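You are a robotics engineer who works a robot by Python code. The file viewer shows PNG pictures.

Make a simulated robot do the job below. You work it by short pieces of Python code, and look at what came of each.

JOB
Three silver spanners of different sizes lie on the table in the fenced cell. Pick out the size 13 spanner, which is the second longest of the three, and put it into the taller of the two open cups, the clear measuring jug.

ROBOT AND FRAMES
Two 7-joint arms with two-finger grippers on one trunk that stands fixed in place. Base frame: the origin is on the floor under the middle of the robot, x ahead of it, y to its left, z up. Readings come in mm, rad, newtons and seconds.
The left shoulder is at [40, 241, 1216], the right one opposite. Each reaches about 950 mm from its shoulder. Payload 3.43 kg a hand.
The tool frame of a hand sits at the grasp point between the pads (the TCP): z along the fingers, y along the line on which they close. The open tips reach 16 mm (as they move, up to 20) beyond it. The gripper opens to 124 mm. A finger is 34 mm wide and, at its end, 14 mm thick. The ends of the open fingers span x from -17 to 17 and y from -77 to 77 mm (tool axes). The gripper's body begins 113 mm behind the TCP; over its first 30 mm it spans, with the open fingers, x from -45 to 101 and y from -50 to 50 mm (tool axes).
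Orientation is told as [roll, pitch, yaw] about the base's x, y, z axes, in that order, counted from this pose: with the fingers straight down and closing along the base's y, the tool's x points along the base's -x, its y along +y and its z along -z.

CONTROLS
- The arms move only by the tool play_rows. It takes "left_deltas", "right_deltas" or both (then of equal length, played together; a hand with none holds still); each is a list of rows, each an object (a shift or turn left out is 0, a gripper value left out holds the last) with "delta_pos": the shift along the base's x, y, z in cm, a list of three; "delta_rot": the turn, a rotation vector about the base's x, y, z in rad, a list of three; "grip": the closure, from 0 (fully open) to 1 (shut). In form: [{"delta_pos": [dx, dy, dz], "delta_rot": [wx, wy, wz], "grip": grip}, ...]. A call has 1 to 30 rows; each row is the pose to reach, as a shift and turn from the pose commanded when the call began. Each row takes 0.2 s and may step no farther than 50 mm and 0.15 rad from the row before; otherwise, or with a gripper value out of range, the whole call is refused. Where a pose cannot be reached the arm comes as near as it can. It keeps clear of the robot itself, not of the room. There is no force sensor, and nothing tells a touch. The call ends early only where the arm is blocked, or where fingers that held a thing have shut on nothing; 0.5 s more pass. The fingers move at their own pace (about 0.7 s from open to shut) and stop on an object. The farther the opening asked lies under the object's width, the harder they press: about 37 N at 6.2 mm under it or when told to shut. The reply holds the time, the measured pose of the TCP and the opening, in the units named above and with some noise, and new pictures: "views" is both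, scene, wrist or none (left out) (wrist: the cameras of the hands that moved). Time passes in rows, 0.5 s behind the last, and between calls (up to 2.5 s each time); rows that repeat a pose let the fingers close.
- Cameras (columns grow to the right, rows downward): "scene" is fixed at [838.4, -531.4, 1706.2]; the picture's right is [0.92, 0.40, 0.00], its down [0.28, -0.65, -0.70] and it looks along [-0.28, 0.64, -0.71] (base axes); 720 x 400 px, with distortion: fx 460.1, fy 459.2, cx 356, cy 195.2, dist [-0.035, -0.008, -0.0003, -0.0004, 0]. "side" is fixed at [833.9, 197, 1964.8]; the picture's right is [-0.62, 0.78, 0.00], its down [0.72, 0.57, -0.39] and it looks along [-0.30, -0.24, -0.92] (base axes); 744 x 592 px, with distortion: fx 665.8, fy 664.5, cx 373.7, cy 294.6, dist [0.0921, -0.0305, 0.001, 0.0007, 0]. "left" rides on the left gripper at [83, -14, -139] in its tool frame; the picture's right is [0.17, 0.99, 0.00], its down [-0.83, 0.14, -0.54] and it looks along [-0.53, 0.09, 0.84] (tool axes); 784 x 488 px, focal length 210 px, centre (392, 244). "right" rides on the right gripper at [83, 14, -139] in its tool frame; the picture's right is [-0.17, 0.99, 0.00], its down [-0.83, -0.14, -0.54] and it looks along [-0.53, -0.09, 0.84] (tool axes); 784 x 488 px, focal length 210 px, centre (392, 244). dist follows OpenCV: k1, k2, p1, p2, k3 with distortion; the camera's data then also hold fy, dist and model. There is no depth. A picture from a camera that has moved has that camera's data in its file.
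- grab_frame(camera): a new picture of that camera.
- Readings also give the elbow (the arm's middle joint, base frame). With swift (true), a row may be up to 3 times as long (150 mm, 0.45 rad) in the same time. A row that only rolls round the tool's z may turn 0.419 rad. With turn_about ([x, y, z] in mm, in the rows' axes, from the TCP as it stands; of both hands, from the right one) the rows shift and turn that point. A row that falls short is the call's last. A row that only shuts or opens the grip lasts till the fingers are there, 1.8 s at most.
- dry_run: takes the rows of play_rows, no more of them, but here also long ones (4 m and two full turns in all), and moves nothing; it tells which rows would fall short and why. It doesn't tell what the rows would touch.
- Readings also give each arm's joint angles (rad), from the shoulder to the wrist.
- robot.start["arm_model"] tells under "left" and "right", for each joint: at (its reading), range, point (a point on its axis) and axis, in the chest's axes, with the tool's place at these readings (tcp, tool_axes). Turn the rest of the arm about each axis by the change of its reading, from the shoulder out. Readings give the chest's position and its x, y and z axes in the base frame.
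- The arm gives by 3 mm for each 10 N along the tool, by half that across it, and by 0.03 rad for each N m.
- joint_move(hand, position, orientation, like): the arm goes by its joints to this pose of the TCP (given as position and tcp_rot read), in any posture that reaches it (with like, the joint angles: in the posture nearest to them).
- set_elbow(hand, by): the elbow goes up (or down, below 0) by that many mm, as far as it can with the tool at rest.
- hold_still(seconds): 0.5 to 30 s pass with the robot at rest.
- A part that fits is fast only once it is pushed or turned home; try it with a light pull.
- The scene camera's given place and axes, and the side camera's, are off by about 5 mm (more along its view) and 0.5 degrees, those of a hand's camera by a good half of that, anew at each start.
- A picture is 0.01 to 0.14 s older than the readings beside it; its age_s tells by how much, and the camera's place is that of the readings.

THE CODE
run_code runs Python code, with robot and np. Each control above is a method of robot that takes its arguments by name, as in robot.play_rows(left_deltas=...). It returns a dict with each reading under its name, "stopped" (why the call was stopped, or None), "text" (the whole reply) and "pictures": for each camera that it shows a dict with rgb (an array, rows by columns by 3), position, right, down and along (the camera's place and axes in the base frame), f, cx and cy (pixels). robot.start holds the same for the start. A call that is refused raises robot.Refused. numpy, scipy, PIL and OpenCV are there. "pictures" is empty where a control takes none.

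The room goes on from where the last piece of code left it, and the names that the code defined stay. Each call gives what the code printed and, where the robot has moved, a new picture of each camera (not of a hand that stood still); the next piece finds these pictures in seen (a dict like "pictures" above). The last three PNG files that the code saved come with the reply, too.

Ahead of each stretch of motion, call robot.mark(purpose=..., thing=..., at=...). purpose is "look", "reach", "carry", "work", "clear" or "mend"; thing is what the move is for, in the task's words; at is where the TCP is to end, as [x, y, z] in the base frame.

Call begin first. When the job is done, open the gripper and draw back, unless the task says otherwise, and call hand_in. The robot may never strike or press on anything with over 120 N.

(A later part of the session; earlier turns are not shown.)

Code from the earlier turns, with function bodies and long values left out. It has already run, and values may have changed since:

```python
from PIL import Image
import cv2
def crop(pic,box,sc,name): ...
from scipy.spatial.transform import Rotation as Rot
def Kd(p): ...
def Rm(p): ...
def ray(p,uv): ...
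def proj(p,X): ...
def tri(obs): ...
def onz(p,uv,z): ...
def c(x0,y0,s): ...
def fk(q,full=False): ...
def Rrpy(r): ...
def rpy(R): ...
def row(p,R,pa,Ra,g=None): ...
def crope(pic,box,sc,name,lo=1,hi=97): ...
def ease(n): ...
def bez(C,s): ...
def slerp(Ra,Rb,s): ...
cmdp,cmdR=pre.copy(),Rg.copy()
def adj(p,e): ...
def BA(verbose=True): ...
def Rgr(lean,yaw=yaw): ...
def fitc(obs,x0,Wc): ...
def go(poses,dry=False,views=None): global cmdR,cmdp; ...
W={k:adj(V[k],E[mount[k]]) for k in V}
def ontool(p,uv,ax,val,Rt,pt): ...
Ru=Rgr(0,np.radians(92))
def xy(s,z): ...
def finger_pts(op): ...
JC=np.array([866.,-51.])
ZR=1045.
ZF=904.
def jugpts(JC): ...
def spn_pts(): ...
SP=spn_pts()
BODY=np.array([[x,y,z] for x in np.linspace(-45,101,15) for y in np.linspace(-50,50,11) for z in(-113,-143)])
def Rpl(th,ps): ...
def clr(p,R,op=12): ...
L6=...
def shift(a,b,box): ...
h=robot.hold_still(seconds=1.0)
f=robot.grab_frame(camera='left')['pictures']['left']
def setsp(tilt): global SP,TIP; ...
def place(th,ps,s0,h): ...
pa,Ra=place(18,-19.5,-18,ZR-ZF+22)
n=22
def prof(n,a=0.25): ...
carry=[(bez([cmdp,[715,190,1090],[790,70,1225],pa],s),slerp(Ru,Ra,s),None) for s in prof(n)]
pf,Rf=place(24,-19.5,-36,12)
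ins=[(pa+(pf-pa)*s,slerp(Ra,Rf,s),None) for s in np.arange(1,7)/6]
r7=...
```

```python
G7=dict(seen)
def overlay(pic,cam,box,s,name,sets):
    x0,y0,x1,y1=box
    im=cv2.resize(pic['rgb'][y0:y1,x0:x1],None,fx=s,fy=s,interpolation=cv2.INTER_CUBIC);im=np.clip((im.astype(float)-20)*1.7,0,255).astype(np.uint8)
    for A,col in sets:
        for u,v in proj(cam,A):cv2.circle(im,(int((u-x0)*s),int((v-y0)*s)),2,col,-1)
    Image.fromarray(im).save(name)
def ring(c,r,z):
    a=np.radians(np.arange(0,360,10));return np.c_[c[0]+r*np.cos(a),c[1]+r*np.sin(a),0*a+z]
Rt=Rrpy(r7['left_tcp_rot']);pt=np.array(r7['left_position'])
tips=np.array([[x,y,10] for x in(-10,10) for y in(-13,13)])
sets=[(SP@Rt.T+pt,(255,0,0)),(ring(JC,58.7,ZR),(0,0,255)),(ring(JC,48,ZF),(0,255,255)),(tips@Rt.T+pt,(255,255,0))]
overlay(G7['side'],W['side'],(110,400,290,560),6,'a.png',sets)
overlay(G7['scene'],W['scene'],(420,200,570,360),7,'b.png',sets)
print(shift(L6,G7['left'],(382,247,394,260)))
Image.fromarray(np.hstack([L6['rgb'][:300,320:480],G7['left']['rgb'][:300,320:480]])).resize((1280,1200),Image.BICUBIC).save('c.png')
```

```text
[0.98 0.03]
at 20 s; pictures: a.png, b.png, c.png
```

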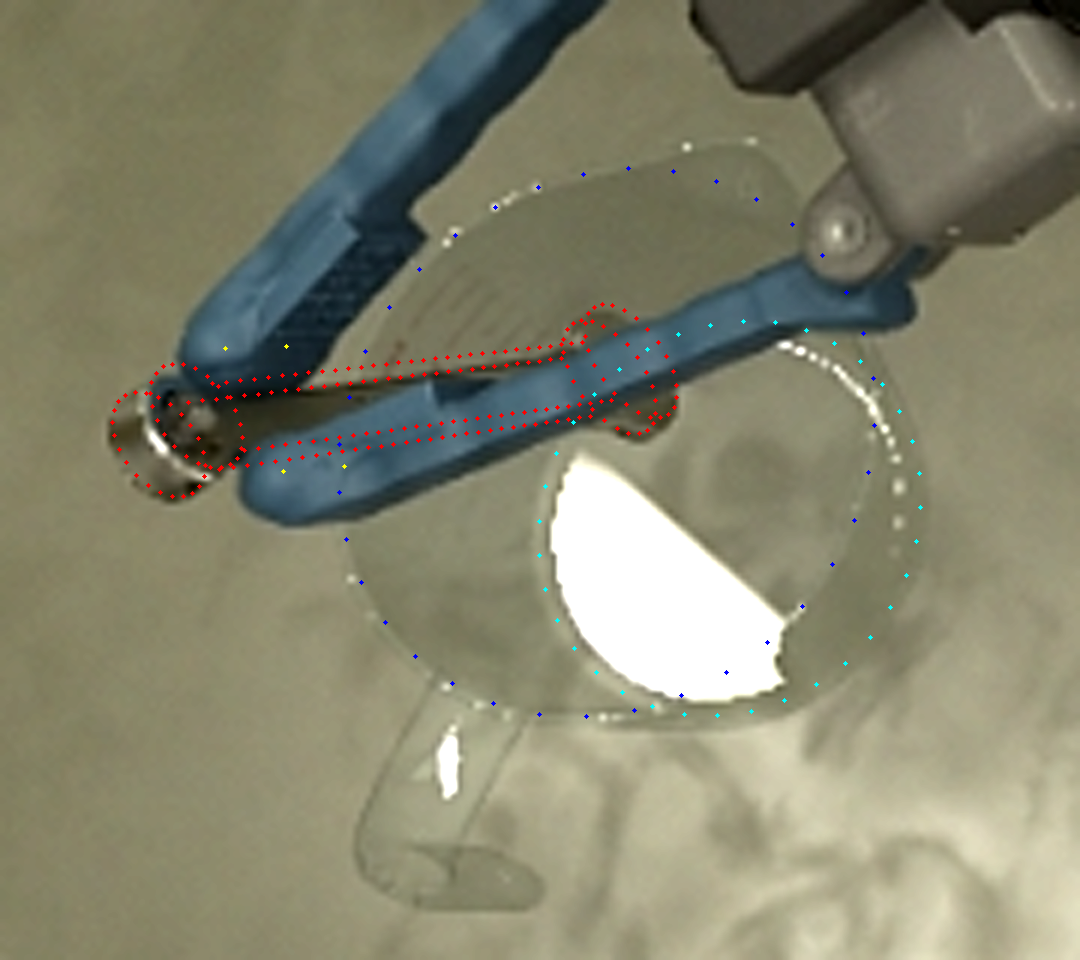

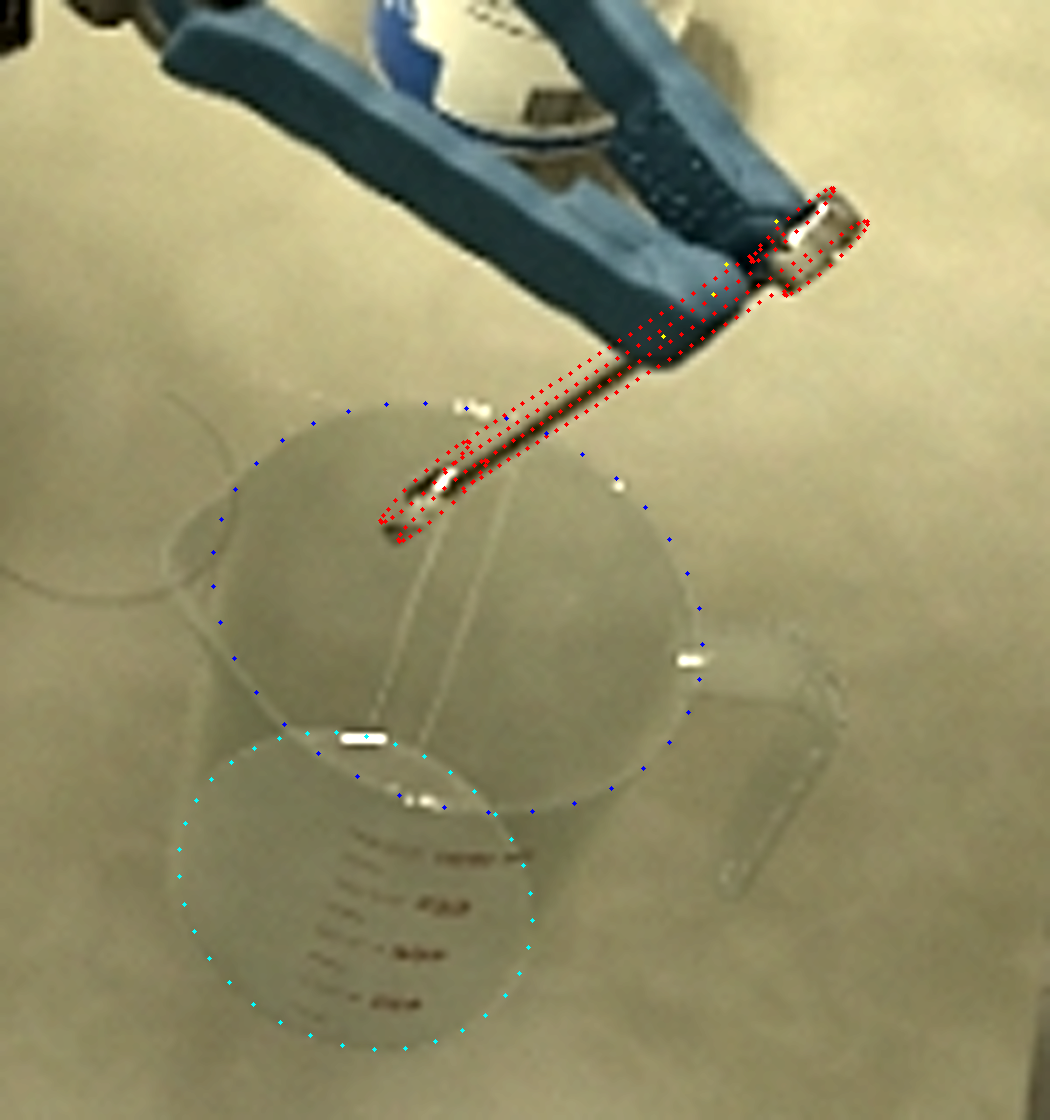

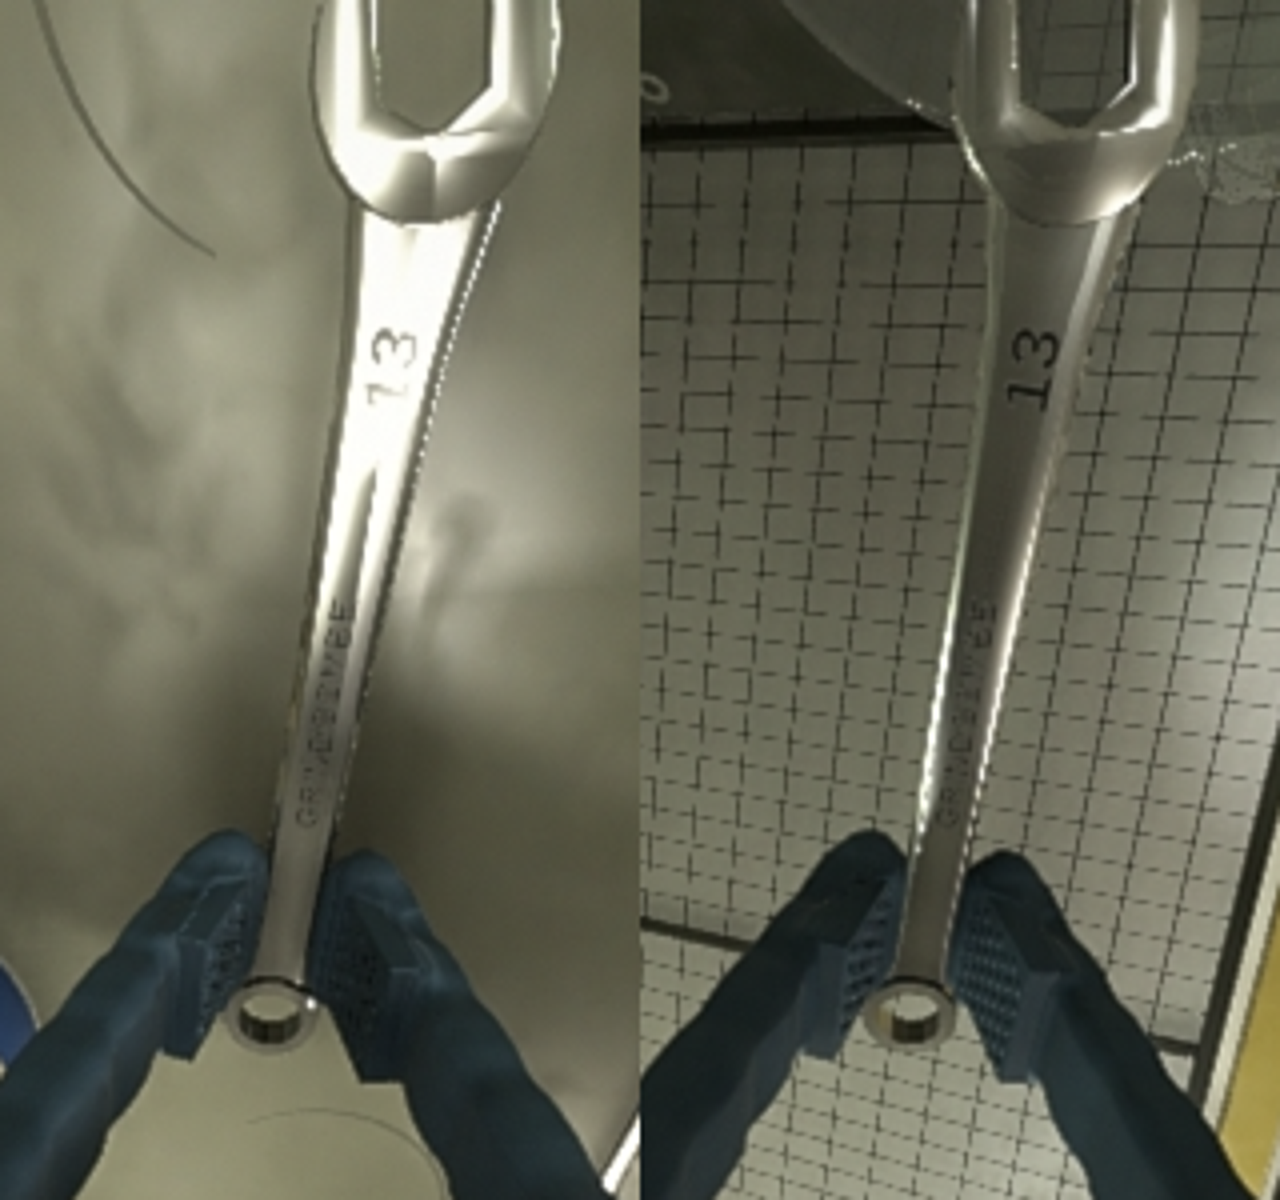

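```python
pf,Rf=place(25.5,-19.5,-37,11)
ins=[(pa+(pf-pa)*s,slerp(Ra,Rf,s),None) for s in ease(10)]
ok=True
for p,R,_ in ins:
    c_=[float(x) for x in clr(p,R)];print(p.round(0),c_);ok&=min(c_[:4])>4
if ok and 'every row' in go(ins,True):
    robot.mark(purpose='carry',thing='size 13 spanner',at=list(pf))
    r8=go(ins)
    G8={k:robot.grab_frame(camera=k)['pictures'][k] for k in['side','scene']}
    Rt=Rrpy(r8['left_tcp_rot']);pt=np.array(r8['left_position'])
    sets=[(ring(JC,58.7,ZR),(0,0,255)),(ring(JC,48,ZF),(0,255,255))]
    overlay(G8['side'],W['side'],(130,400,310,560),6,'a.png',sets)
    overlay(G8['scene'],W['scene'],(400,200,550,360),7,'b.png',sets)
```

```text
[ 885.  -58. 1192.] [129.0, 40.3, 103.7, 104.9, 666.0]
[ 885.  -58. 1181.] [117.9, 35.0, 93.6, 97.4, 666.0]
[ 885.  -58. 1163.] [100.6, 31.2, 78.5, 86.6, 666.0]
[ 885.  -58. 1141.] [79.2, 26.7, 61.3, 75.3, 666.0]
[ 884.  -57. 1117.] [56.1, 22.6, 47.1, 67.3, 668.0]
[ 884.  -57. 1092.] [35.2, 18.4, 37.6, 60.0, 670.0]
[ 884.  -57. 1070.] [23.6, 14.7, 27.9, 52.8, 672.0]
[ 883.  -57. 1053.] [17.8, 11.7, 19.7, 46.4, 674.0]
[ 883.  -57. 1042.] [8.3, 9.7, 12.7, 42.1, 676.0]
[ 883.  -57. 1038.] [5.0, 9.0, 10.6, 40.6, 677.0]
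max step 24.4 0.020225114986723625
every row is in reach
None {'left_position': [881.9, -58.2, 1036.8], 'left_tcp_rot': [-0.003, -1.125, -0.34], 'left_grip_width': 11.6, 'left_joint angles': [1.485, 0.0, -1.649, 0.714, -2.492, 0.562, -2.396], 'left_elbow': [404.1, 208.8, 1184.6], "left joints allow a turn about the tool's z of": [1.222, -5.76]}
cmd [ 883.1  -57.1 1037.8] [ 0.    -1.126 -0.34 ]
at 23 s; pictures: scene, left, side, a.png, b.png
```

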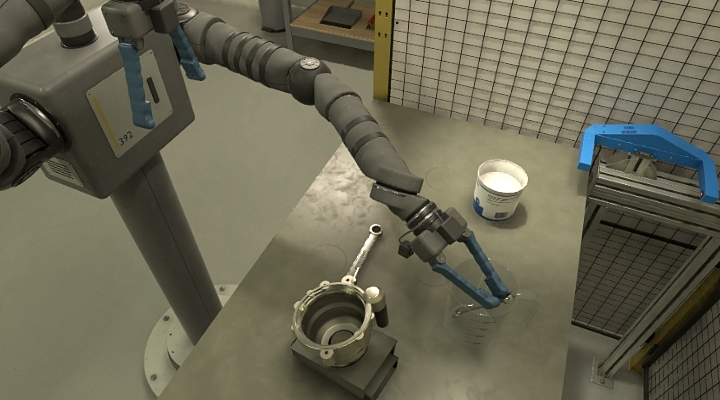

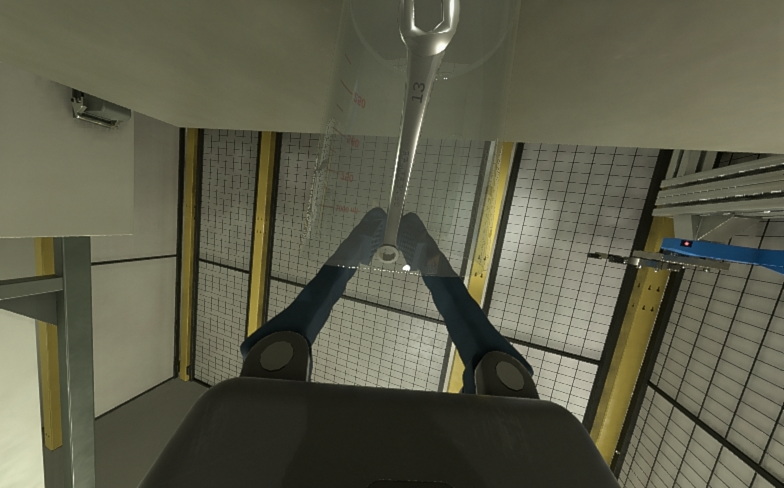

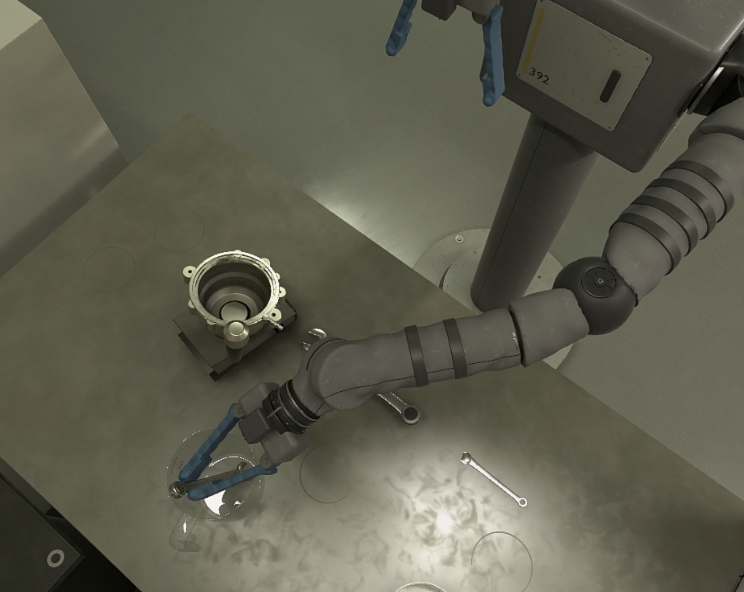

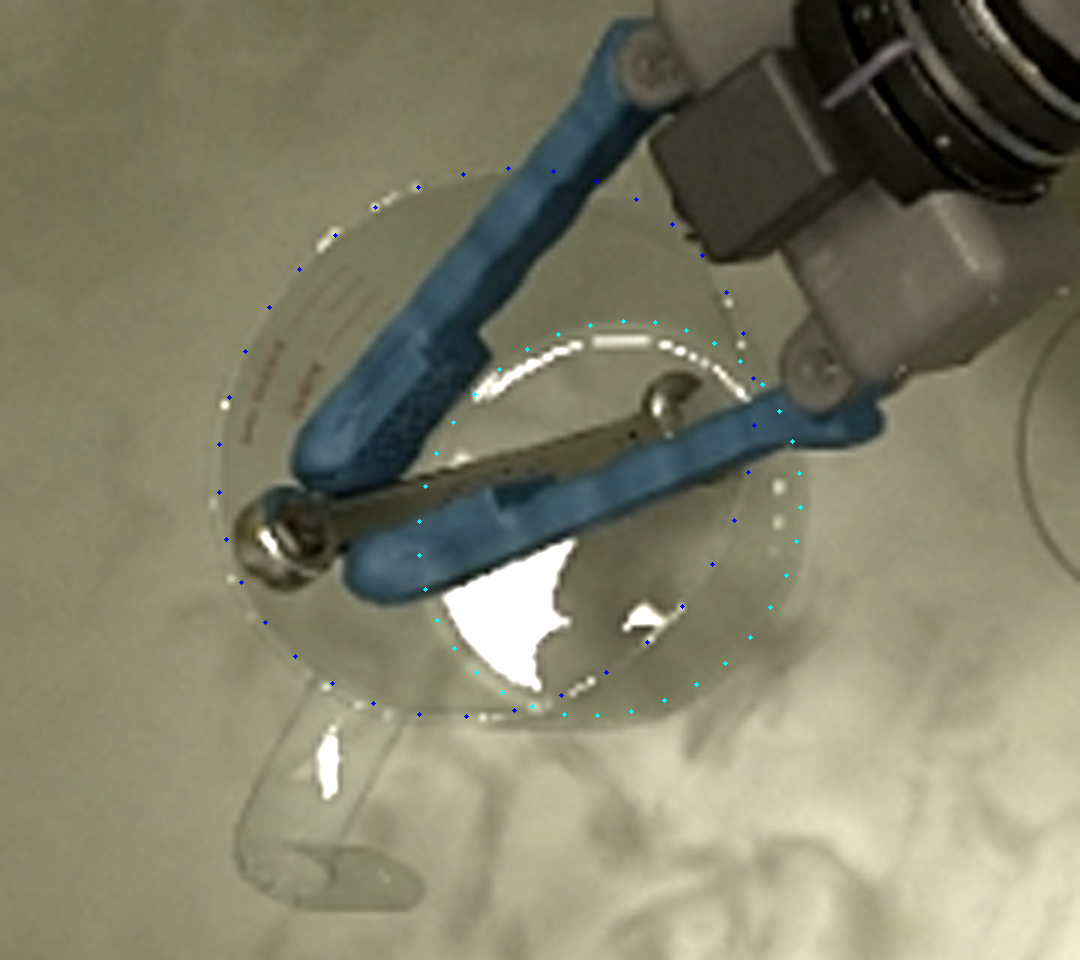

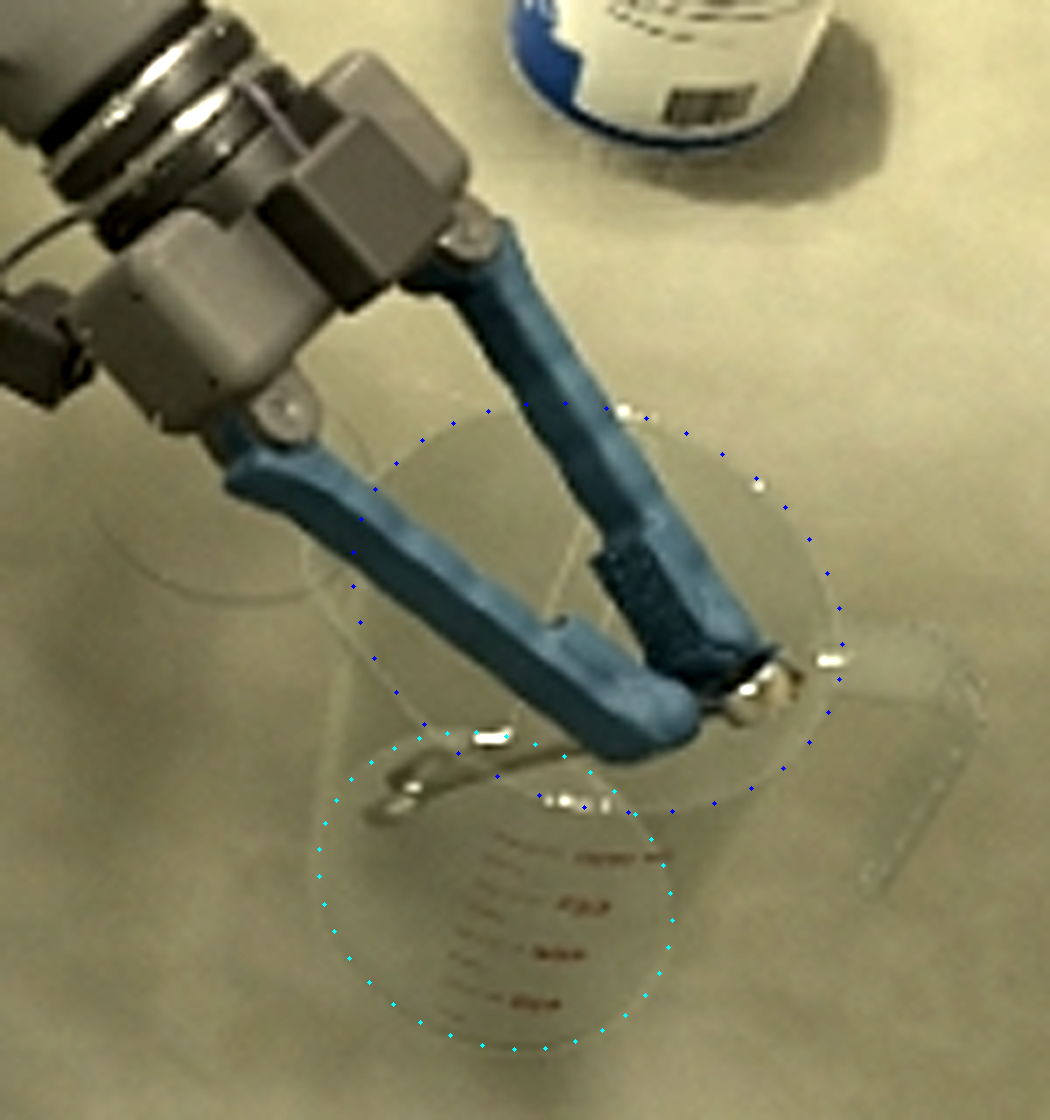

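```python
pe=pf-150*Rf[:,2]+[0,0,75]
out=[(pf,Rf,0.76)]
for s in ease(9):
    p=bez([pf,pf-50*Rf[:,2]+[0,0,45],pe],s);out.append((p,Rf,0.76 if s<0.5 else 0.0))
for p,R,g in out:print(p.round(0),g,clr(p,R,124*(1-g))[0])
if 'every row' in go(out,True):
    robot.mark(purpose='clear',thing='size 13 spanner',at=list(pe))
    r9=go(out)
    G9={k:robot.grab_frame(camera=k)['pictures'][k] for k in['side','scene']}
    overlay(G9['side'],W['side'],(130,400,310,560),6,'a.png',sets)
    overlay(G9['scene'],W['scene'],(400,200,550,360),7,'b.png',sets)
```

```text
[ 883.  -57. 1038.] 0.76 3.4
[ 880.  -56. 1042.] 0.76 6.0
[ 873.  -53. 1053.] 0.76 13.6
[ 859.  -49. 1071.] 0.76 23.6
[ 841.  -42. 1094.] 0.76 34.4
[ 819.  -34. 1118.] 0.0 54.5
[ 795.  -26. 1141.] 0.0 79.3
[ 775.  -19. 1160.] 0.0 101.9
[ 761.  -14. 1173.] 0.0 118.7
[ 755.  -12. 1177.] 0.0 124.8
max step 33.8 2.425035371287904e-17
every row is in reach
None {'left_position': [754.3, -13.0, 1176.6], 'left_tcp_rot': [0.005, -1.124, -0.343], 'left_grip_width': 123.6, 'left_joint angles': [1.773, 0.389, -1.669, 1.553, -2.665, 1.051, -2.224], 'left_elbow': [385.2, 352.9, 1282.4], "left joints allow a turn about the tool's z of": [1.745, -5.585]}
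cmd [ 755.5  -11.9 1177.4] [-0.    -1.126 -0.34 ]
at 25 s; pictures: scene, left, side, a.png, b.png
```

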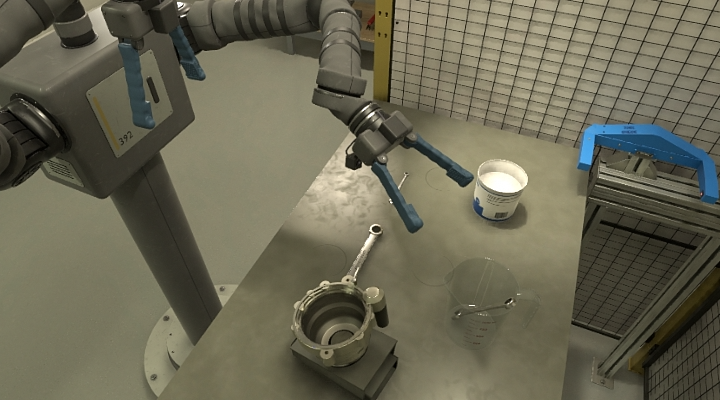

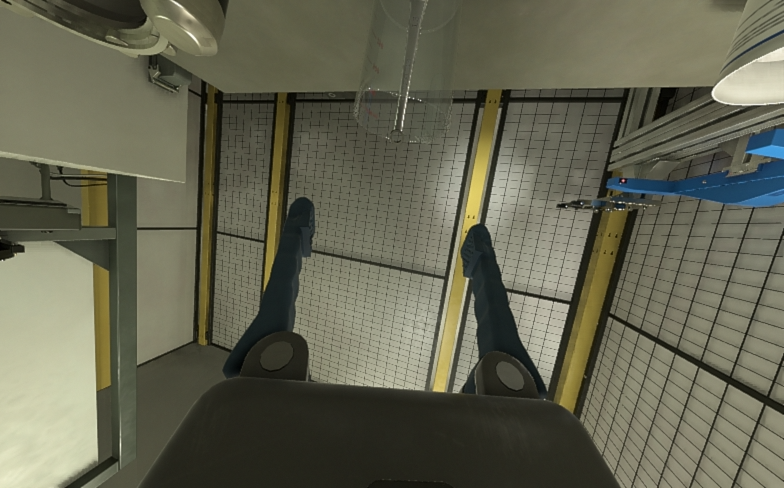

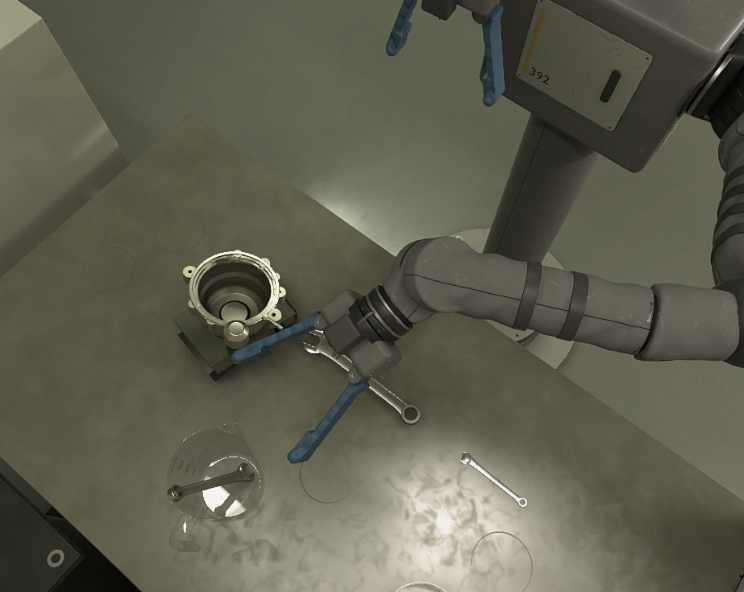

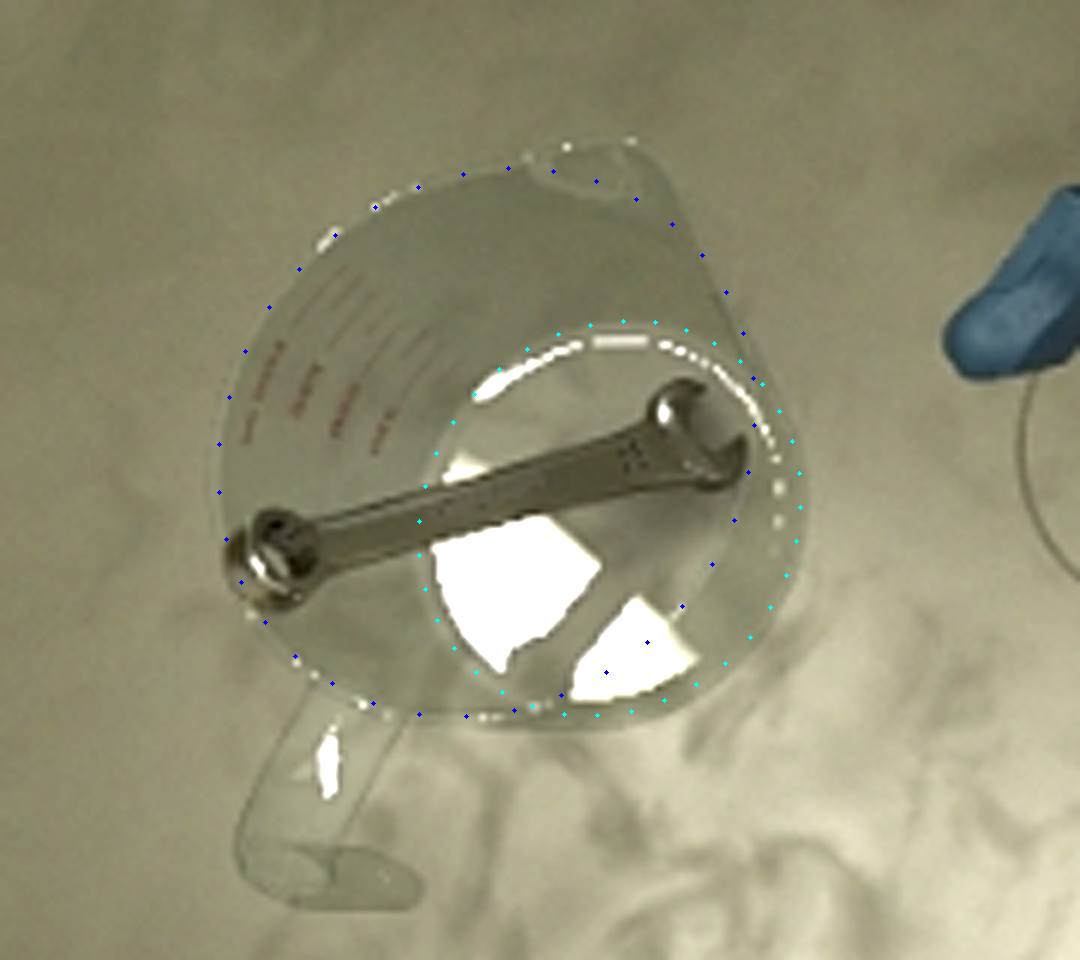

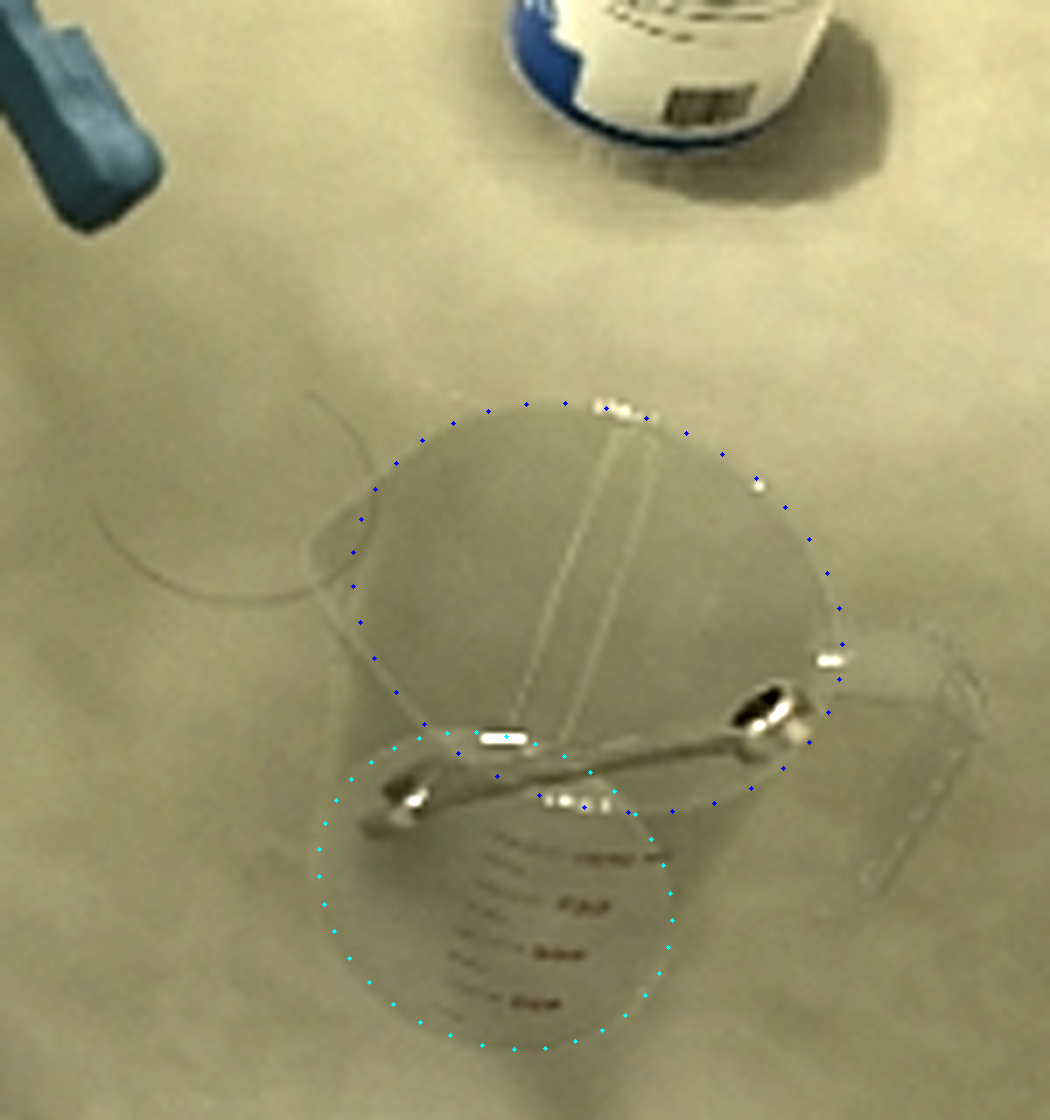

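Request:
hand_in()

```text
Handed in.
```

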